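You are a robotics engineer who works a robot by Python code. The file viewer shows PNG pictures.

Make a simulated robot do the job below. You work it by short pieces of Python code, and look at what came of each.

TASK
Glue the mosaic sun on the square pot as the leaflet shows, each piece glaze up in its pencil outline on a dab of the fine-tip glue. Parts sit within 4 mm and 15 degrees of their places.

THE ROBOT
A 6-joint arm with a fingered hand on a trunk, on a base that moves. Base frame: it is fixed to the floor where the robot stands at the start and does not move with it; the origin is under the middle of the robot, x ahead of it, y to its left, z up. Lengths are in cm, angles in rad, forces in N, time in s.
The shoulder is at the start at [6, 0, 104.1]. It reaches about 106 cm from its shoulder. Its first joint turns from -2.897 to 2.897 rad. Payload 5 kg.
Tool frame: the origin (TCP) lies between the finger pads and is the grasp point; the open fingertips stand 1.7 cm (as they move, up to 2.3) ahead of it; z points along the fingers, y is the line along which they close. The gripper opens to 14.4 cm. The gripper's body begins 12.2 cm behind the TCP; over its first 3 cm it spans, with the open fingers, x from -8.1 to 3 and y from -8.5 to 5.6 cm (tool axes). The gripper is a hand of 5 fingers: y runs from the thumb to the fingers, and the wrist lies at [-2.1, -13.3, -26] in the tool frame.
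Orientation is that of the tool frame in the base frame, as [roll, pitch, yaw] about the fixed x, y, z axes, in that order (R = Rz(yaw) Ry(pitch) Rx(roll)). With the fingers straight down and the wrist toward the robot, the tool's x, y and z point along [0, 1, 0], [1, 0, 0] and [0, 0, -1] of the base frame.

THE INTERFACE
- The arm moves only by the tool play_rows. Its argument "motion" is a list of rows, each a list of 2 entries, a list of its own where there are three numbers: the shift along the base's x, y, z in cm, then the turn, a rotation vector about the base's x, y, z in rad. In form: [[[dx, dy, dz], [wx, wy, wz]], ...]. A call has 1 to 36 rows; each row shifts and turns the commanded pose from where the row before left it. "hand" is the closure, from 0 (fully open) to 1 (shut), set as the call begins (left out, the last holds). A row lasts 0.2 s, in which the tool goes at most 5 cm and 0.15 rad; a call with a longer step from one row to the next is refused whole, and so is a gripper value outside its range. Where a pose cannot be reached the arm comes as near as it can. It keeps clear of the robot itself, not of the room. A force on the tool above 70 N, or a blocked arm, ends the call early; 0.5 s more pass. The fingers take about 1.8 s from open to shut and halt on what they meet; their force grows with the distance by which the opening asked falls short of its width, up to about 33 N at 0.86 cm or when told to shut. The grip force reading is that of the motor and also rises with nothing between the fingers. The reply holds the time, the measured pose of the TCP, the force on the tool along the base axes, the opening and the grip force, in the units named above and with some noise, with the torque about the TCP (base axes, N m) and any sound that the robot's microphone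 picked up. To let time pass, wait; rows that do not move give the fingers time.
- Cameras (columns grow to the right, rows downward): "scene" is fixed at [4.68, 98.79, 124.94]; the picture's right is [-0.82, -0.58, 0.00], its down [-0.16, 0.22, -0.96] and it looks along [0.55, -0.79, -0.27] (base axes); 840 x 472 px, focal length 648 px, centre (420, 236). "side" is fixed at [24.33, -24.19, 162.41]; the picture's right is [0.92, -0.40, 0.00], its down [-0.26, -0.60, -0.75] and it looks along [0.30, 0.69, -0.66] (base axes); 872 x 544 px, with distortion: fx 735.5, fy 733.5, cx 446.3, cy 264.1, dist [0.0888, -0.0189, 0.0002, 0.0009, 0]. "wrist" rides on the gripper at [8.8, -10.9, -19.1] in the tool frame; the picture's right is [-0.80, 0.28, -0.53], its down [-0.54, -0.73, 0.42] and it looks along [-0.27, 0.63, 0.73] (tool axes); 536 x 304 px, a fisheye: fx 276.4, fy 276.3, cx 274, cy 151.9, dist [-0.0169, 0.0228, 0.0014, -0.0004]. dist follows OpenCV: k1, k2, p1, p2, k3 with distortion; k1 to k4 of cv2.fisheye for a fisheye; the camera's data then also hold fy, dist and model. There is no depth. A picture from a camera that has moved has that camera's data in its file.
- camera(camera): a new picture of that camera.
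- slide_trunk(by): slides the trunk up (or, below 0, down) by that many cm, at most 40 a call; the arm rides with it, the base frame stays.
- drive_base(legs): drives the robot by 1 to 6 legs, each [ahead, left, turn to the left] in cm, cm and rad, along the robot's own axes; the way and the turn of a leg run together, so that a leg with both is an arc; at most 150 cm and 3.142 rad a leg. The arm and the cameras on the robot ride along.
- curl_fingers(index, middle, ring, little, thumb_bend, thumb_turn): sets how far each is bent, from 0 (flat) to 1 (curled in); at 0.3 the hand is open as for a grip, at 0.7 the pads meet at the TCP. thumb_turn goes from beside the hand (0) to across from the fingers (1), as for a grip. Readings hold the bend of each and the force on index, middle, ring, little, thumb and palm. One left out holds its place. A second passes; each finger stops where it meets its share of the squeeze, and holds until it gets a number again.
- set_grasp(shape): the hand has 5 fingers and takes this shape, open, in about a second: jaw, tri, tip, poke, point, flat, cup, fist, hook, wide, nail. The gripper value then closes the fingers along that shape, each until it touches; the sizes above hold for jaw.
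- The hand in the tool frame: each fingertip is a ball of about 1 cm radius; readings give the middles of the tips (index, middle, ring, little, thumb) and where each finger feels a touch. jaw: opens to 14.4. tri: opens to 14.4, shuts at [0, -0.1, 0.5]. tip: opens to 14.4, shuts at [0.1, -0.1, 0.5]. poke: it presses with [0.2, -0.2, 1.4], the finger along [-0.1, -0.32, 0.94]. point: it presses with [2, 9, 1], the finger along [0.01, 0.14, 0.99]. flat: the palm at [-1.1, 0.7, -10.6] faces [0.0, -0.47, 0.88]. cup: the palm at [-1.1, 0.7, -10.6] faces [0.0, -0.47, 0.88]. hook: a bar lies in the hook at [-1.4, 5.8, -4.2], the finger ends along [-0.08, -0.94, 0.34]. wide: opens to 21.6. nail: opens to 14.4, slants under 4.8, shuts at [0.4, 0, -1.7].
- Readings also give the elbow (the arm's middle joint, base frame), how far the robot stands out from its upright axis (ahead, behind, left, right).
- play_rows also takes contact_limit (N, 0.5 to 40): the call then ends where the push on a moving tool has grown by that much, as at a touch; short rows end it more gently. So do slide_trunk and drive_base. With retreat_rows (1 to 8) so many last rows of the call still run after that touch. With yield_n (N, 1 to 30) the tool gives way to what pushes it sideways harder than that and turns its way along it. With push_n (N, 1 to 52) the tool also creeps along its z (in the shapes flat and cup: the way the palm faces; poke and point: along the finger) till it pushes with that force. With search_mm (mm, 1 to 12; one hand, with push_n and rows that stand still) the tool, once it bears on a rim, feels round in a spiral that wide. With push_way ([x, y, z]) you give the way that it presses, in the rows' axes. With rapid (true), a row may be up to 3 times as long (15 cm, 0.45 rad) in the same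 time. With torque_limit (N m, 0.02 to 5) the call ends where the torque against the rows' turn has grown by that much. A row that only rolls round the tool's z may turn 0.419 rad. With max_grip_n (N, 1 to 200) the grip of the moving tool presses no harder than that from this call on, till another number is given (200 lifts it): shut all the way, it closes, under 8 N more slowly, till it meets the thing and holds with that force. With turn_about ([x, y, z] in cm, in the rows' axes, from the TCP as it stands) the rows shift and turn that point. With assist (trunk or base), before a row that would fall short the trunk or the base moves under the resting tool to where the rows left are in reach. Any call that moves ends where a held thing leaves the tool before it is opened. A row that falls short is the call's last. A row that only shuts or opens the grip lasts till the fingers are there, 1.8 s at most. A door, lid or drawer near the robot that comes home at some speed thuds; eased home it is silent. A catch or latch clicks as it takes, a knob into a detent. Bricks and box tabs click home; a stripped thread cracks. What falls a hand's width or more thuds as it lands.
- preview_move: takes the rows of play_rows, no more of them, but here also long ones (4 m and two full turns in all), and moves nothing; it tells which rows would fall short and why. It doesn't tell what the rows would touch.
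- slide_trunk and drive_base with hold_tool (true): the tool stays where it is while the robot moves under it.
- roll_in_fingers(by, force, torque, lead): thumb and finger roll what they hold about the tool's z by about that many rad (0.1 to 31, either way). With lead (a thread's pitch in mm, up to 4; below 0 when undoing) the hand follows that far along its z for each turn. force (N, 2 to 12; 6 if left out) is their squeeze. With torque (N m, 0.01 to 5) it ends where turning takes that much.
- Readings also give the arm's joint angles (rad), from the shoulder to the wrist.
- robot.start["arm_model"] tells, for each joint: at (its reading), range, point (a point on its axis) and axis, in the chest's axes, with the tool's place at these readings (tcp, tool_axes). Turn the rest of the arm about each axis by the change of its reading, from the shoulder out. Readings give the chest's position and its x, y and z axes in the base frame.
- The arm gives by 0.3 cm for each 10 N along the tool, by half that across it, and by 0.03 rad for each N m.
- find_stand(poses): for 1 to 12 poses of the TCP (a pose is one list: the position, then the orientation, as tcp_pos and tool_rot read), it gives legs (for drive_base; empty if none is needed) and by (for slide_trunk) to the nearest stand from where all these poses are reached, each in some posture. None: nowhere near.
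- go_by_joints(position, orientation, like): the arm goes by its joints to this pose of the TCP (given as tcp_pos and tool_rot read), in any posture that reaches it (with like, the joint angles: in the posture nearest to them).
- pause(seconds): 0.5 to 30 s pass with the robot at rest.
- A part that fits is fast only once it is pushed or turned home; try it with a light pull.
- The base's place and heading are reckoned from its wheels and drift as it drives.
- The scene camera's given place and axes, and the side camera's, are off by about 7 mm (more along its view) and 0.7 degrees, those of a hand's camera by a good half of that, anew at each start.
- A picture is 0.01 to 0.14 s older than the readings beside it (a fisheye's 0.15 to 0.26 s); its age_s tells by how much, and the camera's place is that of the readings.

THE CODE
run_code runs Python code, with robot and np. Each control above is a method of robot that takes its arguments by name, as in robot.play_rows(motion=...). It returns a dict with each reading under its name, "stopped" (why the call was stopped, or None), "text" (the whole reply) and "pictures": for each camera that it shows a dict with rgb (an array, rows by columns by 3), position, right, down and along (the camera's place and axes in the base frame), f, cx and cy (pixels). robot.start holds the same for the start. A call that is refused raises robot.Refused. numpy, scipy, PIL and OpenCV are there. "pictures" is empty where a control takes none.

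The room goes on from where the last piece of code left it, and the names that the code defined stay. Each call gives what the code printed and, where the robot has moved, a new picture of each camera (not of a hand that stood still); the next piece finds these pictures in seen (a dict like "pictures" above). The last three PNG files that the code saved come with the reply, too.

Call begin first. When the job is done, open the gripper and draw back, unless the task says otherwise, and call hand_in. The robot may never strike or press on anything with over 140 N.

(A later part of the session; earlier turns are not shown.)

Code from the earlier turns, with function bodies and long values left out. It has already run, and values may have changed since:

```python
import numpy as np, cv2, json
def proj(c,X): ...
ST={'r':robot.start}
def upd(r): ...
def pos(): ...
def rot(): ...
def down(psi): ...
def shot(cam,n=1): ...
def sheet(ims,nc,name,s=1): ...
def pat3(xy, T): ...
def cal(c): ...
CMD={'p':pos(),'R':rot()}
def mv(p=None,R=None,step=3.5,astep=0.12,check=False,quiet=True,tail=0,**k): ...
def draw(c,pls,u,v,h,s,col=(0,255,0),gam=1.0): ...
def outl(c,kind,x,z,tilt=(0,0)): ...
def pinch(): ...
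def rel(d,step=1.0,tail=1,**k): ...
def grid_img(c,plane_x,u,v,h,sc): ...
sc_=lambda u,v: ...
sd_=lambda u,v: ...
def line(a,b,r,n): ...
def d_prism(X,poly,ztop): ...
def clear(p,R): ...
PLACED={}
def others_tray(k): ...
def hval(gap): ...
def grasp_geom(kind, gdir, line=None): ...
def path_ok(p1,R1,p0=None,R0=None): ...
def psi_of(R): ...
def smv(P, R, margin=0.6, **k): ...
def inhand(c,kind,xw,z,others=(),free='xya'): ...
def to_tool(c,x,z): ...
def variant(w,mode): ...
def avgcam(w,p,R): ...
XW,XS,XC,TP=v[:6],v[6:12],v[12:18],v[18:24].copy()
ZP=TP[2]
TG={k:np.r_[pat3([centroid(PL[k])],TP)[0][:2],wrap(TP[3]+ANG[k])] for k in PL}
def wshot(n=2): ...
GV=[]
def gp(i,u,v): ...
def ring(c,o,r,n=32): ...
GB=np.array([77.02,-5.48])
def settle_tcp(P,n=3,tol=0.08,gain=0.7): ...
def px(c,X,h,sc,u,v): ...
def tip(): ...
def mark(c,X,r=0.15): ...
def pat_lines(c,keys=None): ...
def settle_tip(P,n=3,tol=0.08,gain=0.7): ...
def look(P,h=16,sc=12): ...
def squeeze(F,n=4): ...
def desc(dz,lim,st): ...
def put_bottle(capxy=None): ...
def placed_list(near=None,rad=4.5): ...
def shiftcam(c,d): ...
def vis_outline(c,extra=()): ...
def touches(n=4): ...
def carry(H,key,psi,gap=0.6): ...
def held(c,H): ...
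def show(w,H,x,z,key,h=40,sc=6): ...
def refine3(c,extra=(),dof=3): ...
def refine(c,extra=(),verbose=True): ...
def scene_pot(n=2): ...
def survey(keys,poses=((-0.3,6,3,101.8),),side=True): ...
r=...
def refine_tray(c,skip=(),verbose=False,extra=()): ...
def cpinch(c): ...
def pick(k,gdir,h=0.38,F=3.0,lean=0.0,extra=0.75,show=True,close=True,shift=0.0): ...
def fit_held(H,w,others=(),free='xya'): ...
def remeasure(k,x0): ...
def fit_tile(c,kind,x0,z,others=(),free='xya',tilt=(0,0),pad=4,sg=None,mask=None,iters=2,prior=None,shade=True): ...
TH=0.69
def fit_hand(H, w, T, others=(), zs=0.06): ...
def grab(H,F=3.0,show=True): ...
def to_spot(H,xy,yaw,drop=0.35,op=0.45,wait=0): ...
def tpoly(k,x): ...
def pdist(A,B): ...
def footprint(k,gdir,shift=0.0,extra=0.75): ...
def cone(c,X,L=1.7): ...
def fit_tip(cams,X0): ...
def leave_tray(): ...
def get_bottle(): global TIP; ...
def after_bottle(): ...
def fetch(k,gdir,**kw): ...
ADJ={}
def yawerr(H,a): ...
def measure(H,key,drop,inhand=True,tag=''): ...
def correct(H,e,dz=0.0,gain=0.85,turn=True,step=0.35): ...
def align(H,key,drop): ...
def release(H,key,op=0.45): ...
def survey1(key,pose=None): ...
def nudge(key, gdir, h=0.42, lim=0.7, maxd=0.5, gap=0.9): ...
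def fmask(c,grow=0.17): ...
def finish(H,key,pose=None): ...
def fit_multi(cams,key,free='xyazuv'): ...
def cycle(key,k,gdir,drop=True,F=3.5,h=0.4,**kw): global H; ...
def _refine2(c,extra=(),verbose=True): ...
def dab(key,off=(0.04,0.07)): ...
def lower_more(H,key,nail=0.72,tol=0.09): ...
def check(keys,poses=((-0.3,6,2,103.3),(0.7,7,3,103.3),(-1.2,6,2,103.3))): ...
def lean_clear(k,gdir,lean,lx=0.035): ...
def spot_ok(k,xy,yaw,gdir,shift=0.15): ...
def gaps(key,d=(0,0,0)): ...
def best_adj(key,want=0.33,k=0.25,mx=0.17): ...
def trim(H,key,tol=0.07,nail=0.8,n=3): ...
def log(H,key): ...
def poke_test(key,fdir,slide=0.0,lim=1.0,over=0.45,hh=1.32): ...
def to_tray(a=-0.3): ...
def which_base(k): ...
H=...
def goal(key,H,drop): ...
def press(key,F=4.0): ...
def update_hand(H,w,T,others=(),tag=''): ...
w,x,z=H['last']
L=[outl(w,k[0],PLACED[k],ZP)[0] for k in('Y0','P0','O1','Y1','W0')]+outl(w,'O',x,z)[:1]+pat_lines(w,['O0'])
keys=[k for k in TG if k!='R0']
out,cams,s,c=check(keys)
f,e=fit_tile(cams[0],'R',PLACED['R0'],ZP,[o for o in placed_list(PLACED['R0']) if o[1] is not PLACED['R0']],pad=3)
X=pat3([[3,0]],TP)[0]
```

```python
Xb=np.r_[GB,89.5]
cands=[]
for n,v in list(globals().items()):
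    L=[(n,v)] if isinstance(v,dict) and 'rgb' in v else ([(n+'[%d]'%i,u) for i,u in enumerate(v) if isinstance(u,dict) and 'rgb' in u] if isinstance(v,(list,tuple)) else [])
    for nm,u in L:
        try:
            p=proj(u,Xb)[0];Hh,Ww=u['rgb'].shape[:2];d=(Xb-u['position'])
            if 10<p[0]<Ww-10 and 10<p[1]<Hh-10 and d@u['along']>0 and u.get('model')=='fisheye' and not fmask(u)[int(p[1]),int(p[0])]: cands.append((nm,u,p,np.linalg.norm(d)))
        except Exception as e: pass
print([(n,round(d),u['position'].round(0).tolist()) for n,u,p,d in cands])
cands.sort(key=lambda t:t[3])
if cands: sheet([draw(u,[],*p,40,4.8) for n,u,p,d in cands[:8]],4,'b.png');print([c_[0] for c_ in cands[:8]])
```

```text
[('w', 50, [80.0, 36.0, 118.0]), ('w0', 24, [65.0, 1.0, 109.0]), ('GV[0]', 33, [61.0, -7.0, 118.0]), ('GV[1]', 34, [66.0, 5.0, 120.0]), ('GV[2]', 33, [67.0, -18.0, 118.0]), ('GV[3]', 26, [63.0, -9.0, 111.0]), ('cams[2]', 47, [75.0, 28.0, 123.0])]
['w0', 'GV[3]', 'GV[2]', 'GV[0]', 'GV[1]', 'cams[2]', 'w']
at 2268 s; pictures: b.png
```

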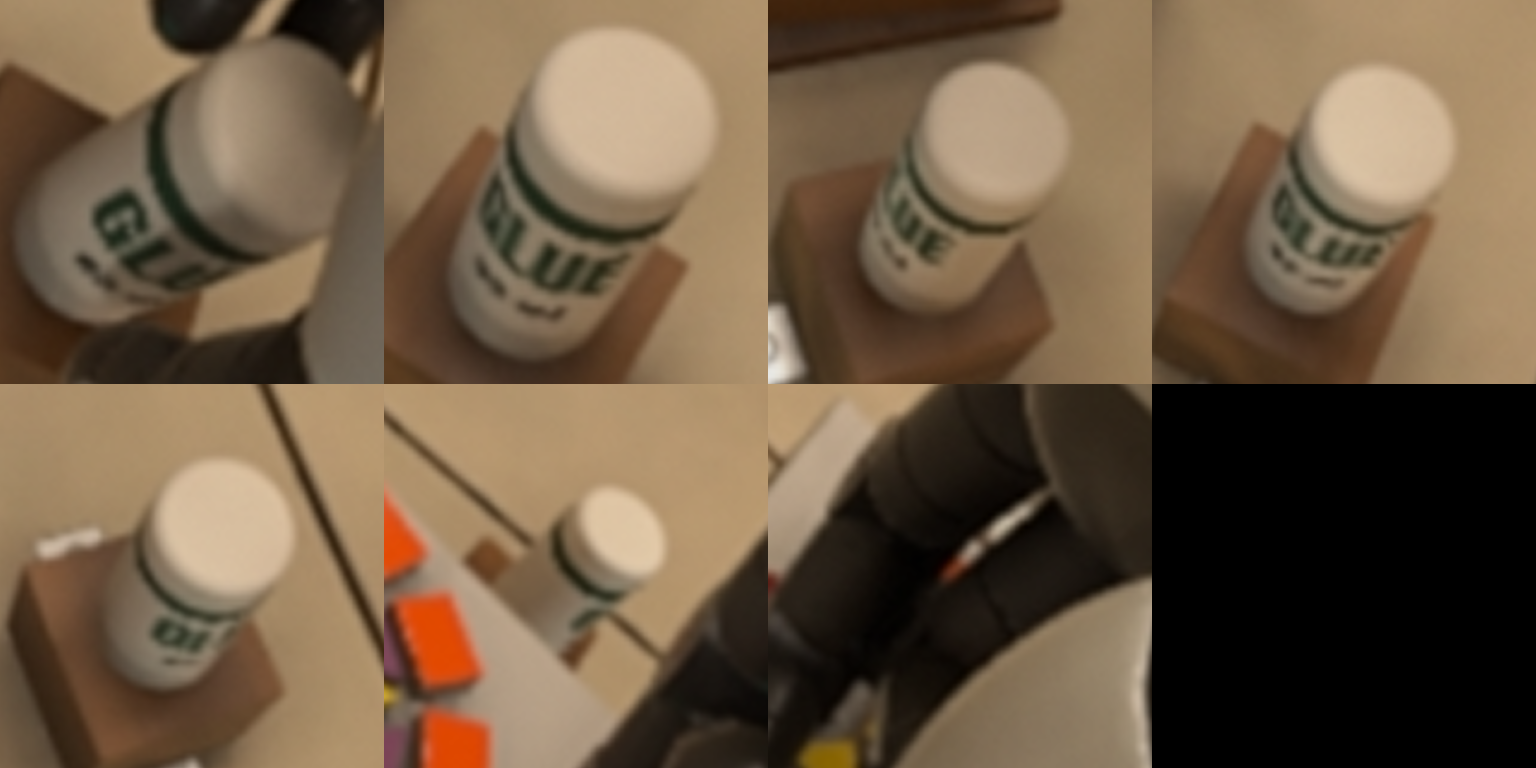

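```python
def drag_test(key,d,F=1.5,dist=0.25):
    R=down(-0.1);xy=PLACED[key][:2].copy();CO=np.array([0.2,0.33,0.95]);d=np.array(d,float);d/=np.linalg.norm(d)
    w0,f0=survey1(key,(-0.3,6,2,103.3));xy=PLACED[key][:2]-0.1*d
    C=np.array(ST['r']['fingertips'][0])+CO
    mv(np.r_[xy,ZP+TH+1.3]-R.apply(C),R,step=2,tail=1);C=np.array(ST['r']['fingertips'][0])+CO
    w=wshot(1);X=w['tcp']+w['R'].apply(C);rel(np.r_[0.85*(xy-X[:2]),ZP+TH+0.35-X[2]],step=0.35)
    for i in range(14):
        r=rel([0,0,-0.06],tail=1)
        if r['finger forces'][0]>F-0.7: break
    for i in range(int(dist/0.05)):
        r=rel(np.r_[0.05*d,0],tail=1);t=r.get('touch',[None])[0]
        print('  ',r['finger forces'][0],None if t is None else (pos()+rot().apply(t)-np.r_[xy,ZP]).round(2),r['force'])
        if r['finger forces'][0]>3.0: break
    rel([0,0,2.0],step=0.7,tail=0);w1,f1=survey1(key,(-0.3,6,2,103.3));print(key,'moved',(f1[:3]-f0[:3]).round(2))
drag_test('Y1',[-0.3,-1]);drag_test('W1',[-1,-0.3])
```

```text
SET Y1 off [0.13 0.25] |0.28| turn -2.8 tilt [ 1. -9.] res 0.22
   1.1 [-0.01  0.24  1.  ] [0.5, -0.2, 1.5]
   1.6 [0.18 0.   0.84] [-0.1, -0.6, 1.7]
   2.9 [ 0.28 -0.04  0.73] [-1.7, 0.3, 2.6]
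   2.5 [ 0.2  -0.03  0.82] [-0.5, 1.7, 2.9]
   2.7 [0.18 0.1  0.93] [0.6, -0.1, 2.6]
SET Y1 off [0.13 0.27] |0.30| turn -2.1 tilt [ 2. -9.] res 0.22
Y1 moved [0.   0.01 0.01]
SET W1 off [0.16 0.06] |0.17| turn 0.2 tilt [11. 11.] res 0.23
   3.2 [0.16 0.09 0.65] [-0.8, 0.2, 2.4]
SET W1 off [0.13 0.09] |0.16| turn 0.2 tilt [9. 9.] res 0.23
W1 moved [-0.03  0.03  0.  ]
at 2286 s; pictures: scene, wrist, side
```

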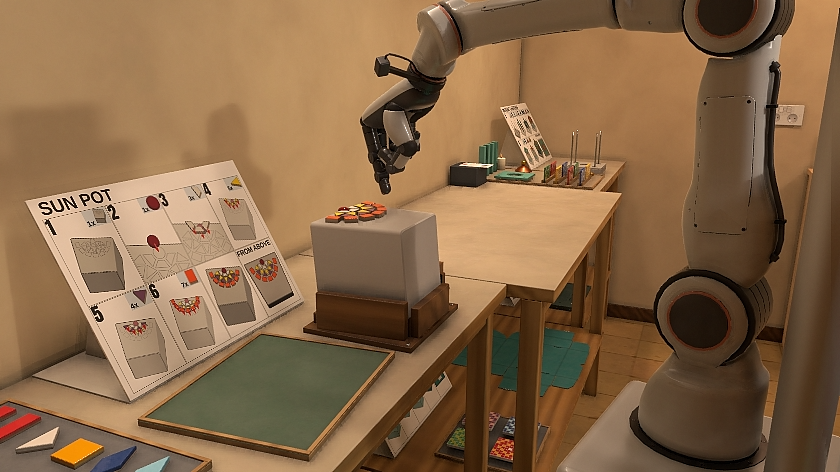

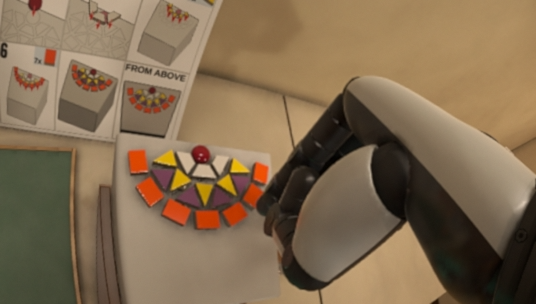

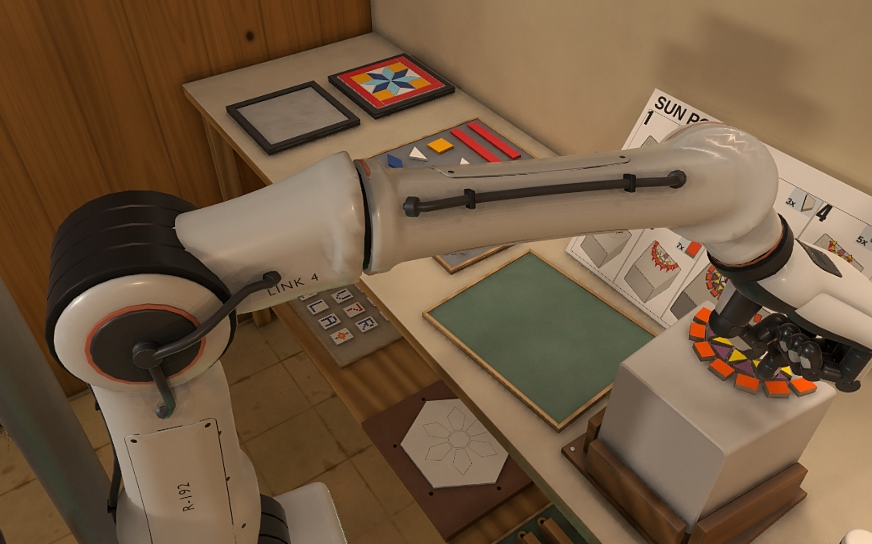

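```python
mv(np.r_[CMD['p'][:2],108],step=2.5)
upd(robot.set_grasp(shape='jaw'))
g=GV[0];print(g['tcp'],psi_of(g['R']))
mv([66,4,108],down(psi_of(g['R'])),step=3.5,check=True,hand=0.0)
mv(g['tcp'],g['R'],step=3,check=True,tail=2)
w=wshot(3)
sheet([draw(u,[],*proj(u,Xb)[0],48,8) for u in (g,w)],2,'b.png')
```

```text
[ 73.074 -14.339  98.849] 0.10389913636669394
at 2293 s; pictures: scene, wrist, side, b.png
```

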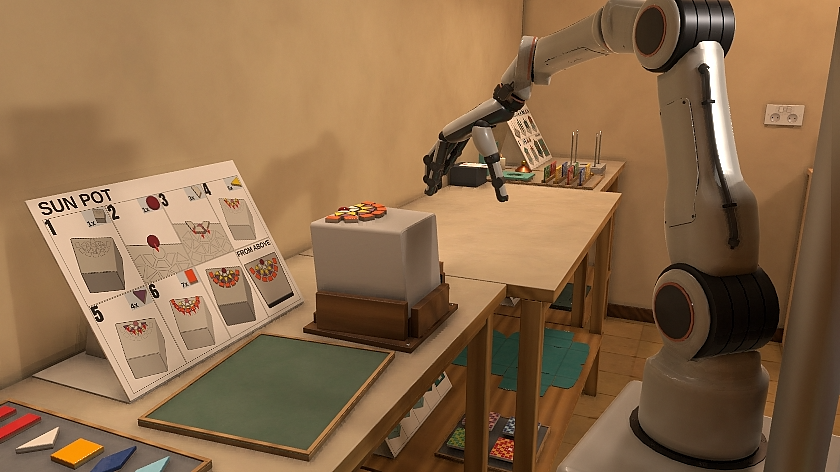

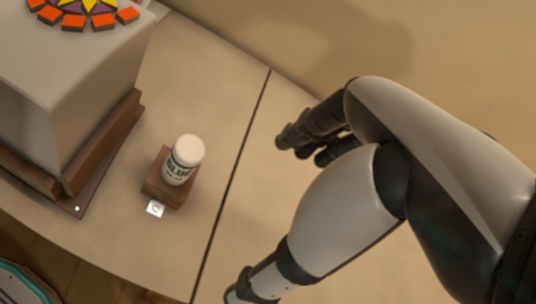

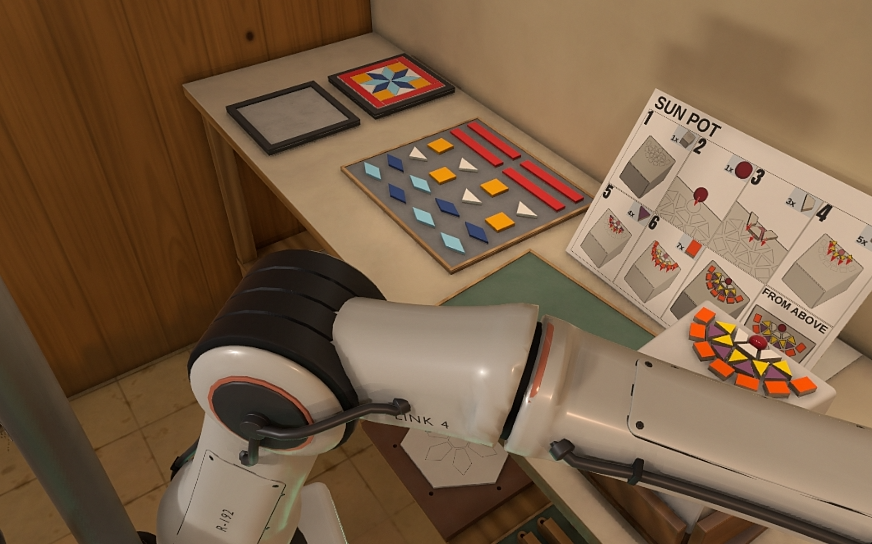

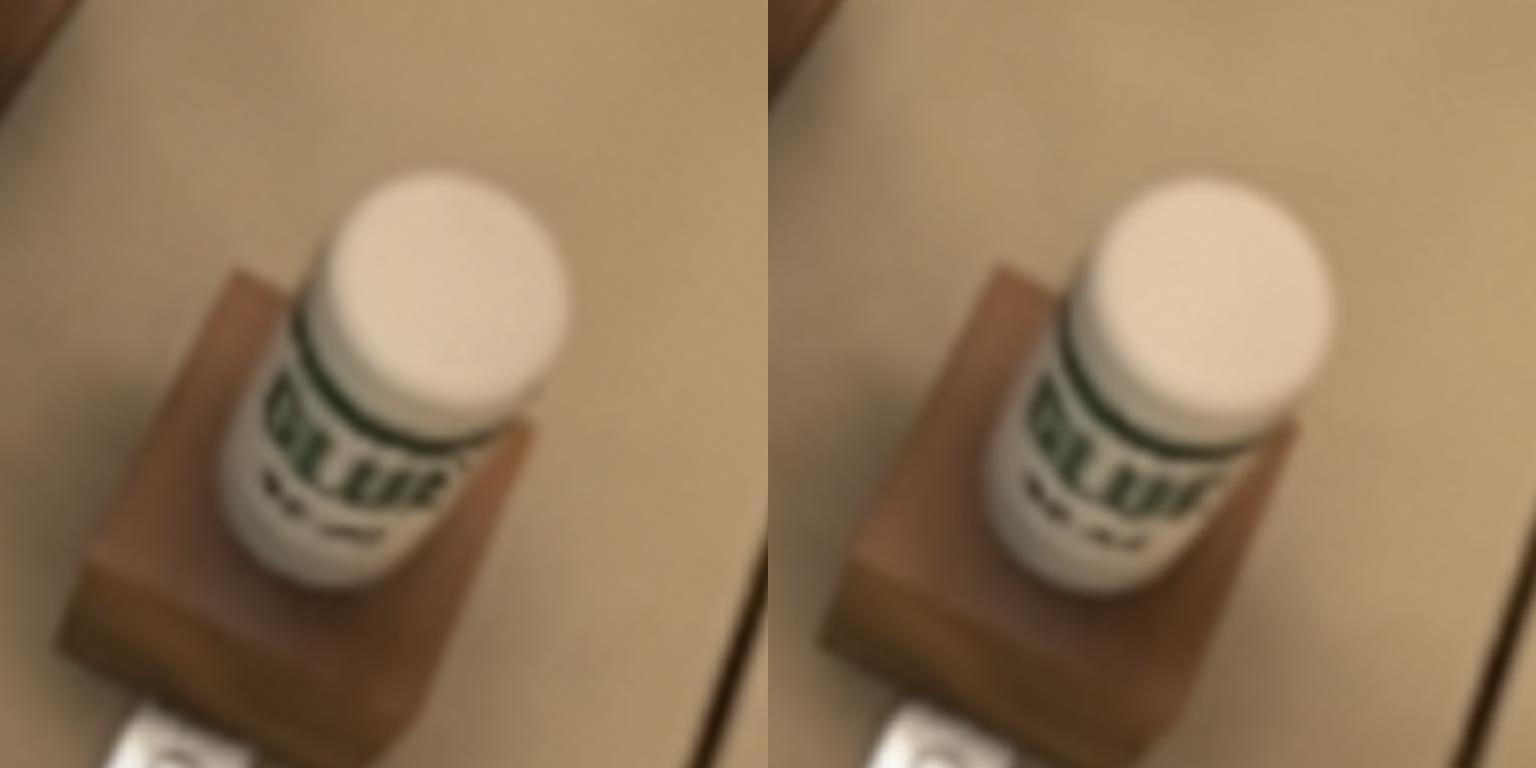

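```python
mv([68,-14,110],step=3,check=True)
mv([52,-2,114],down(0.0),step=3,check=True,tail=1)
for i in range(4): r=upd(robot.pause(seconds=30))
print(r['text'])
s=cal(shot('side',4));c=scene_pot(4);X=pat3([[3,0]],TP)[0]
L=lambda q:[outl(q,k[0],TG[k],ZP)[0] for k in TG if k!='R0']
sheet([draw(s,L(s),*proj(s,X)[0],76,5),draw(c,[],*proj(c,X)[0],38,10)],2,'b.png')
```

```text
Traceback (most recent call last):
  File "code143", line 3, in <module>
    mv([52,-2,114],down(0.0),step=3,check=True,tail=1)
    ~~^^^^^^^^^^^^^^^^^^^^^^^^^^^^^^^^^^^^^^^^^^^^^^^^
  File "code22", line 9, in mv
    if 'would fall short' in t: raise RuntimeError('PREVIEW '+t)
                                ^^^^^^^^^^^^^^^^^^^^^^^^^^^^^^^^
RuntimeError: PREVIEW would fall short: row 7 (row 7: the arm would meet the robot's body; short by 1.3 cm and 0.0 rad; the last pose is in reach with the trunk moved by -5.0 cm; with assist the robot looks for a place from which the rows are in reach)
fingertips at the last pose, as now bent (base frame): [[60.2, -1.2, 113.6], [60.7, -3.7, 113.6], [60.8, -6.0, 114.2], [60.5, -8.2, 116.9], [44.2, -2.1, 113.9]]
at 2296 s; pictures: scene, wrist, side
```

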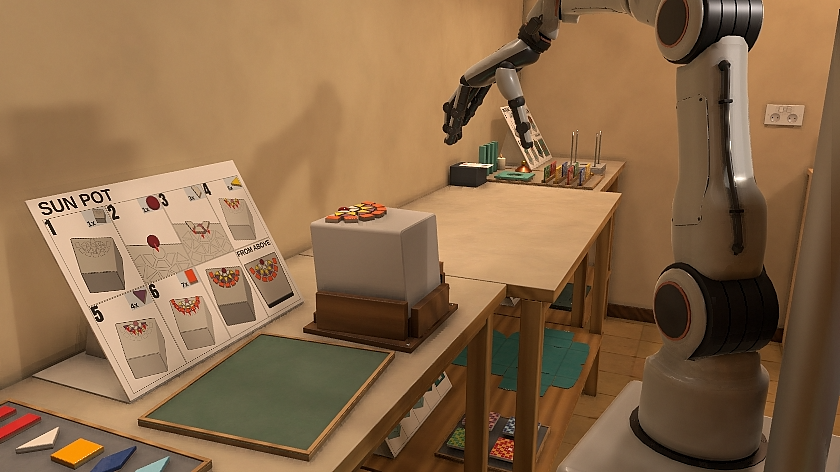

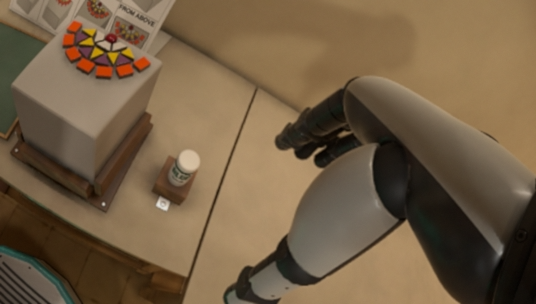

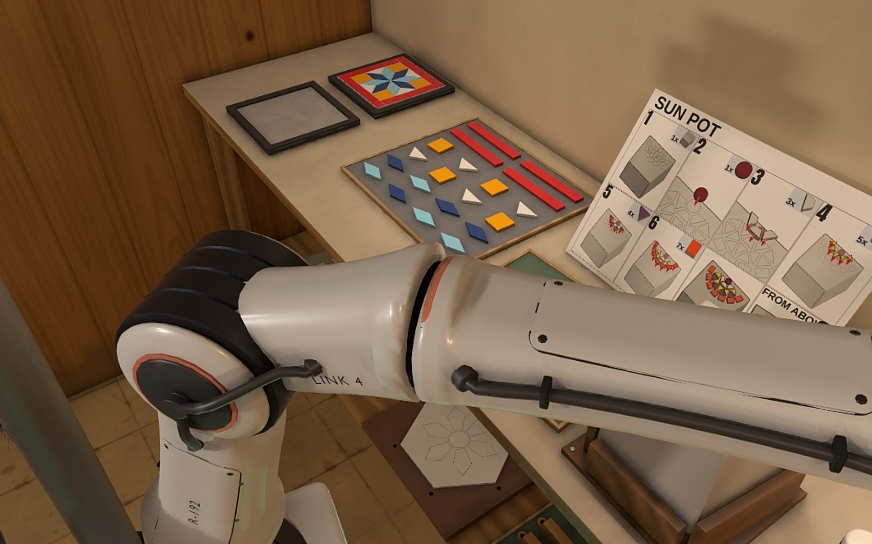

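```python
mv([62,-8,113],down(0.0),step=3,check=True,tail=1)
for i in range(4): r=upd(robot.pause(seconds=30))
print(r['text'])
w=refine(wshot(4),verbose=True);c=scene_pot(4);X=pat3([[3,0]],TP)[0]
L=lambda q:[outl(q,k[0],TG[k],ZP)[0] for k in TG if k!='R0']
sheet([draw(w,L(w),*proj(w,X)[0],63,6),draw(c,[],*proj(c,X)[0],42,9)],2,'b.png')
```

```text
clock: 2419.7
tcp_pos: [62.48, -8.0, 113.04]
tool_rot: [-3.14, 0.002, 1.573]
force: [-1.1, 0.7, 0.7]
mean force: [0.02, -0.05, 0.04]
ft_torque: [0.03, 0.03, -0.03]
width: 13.72
finger_force: 0.0
shape: jaw
bend: [0.32, 0.3, 0.3, 0.3, 0.33, 0.97]
finger forces: [0.0, 0.0, 0.0, 0.0, 0.1, 0.1]
fingertips: [[0.93, 7.72, 0.68], [-1.6, 8.26, 0.57], [-3.89, 8.37, 0.06], [-6.11, 7.97, -2.65], [-0.03, -8.29, 0.34]]
joint angles: [0.686, -0.155, 0.0, 1.614, 0.021, 1.405, -1.147]
elbow: [17.69, 15.44, 130.59]
trunk travel left (down, up): [-36.0, 23.0]
robot x, y, heading: [13.08, 14.18, -0.006]
stands out: [60.1, 31.9, 31.9, 31.9]
chest position: [13.04, 14.37, 95.1]
chest axes: [[1.0, 0.0004, -0.0004], [-0.0004, 1.0, 0.0001], [0.0004, -0.0001, 1.0]]
  refine 0 [-0.08 -0.11  0.  ]
at 2422 s; pictures: scene, wrist, side, b.png
```

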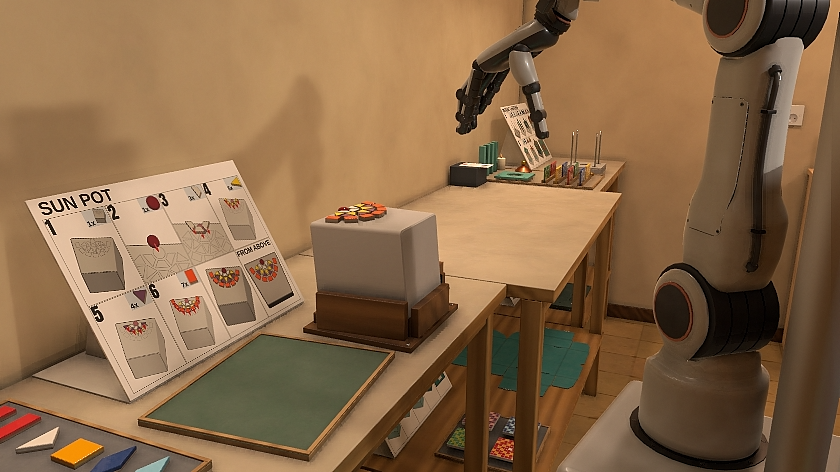

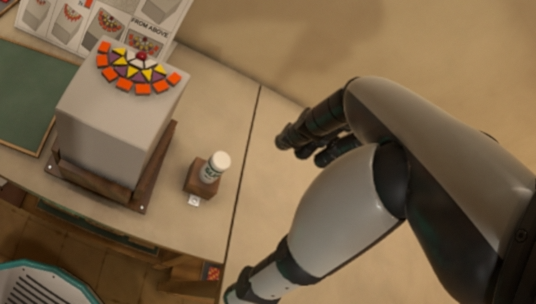

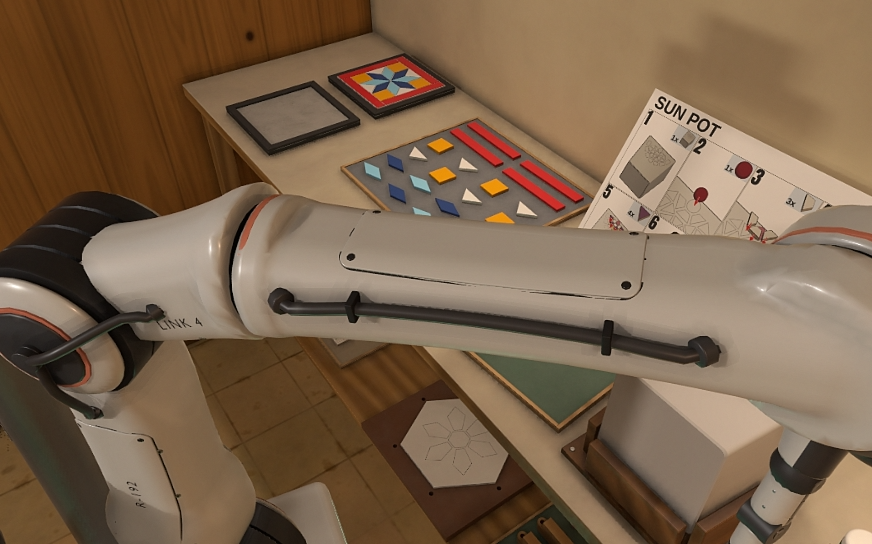

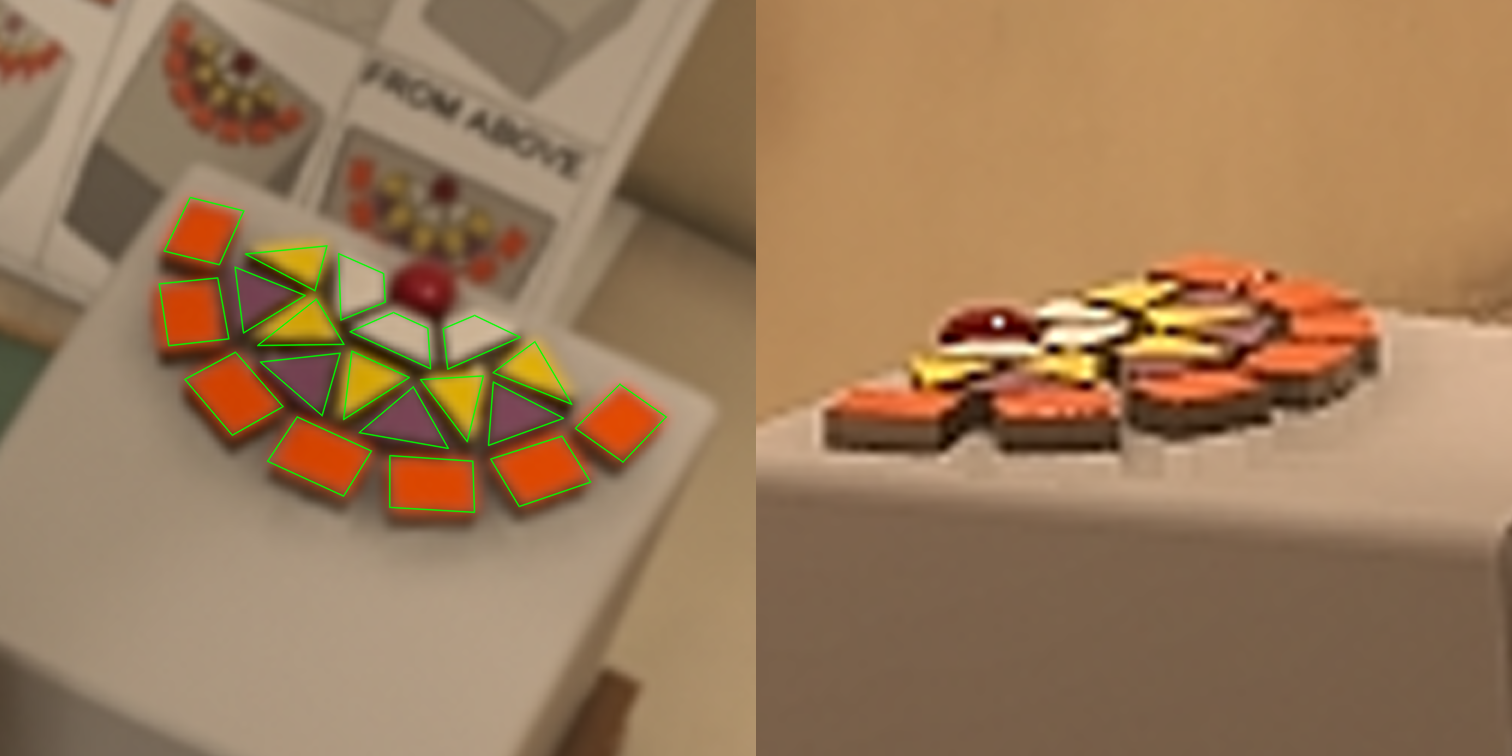

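Request:
hand_in()

```text
Handed in.
```

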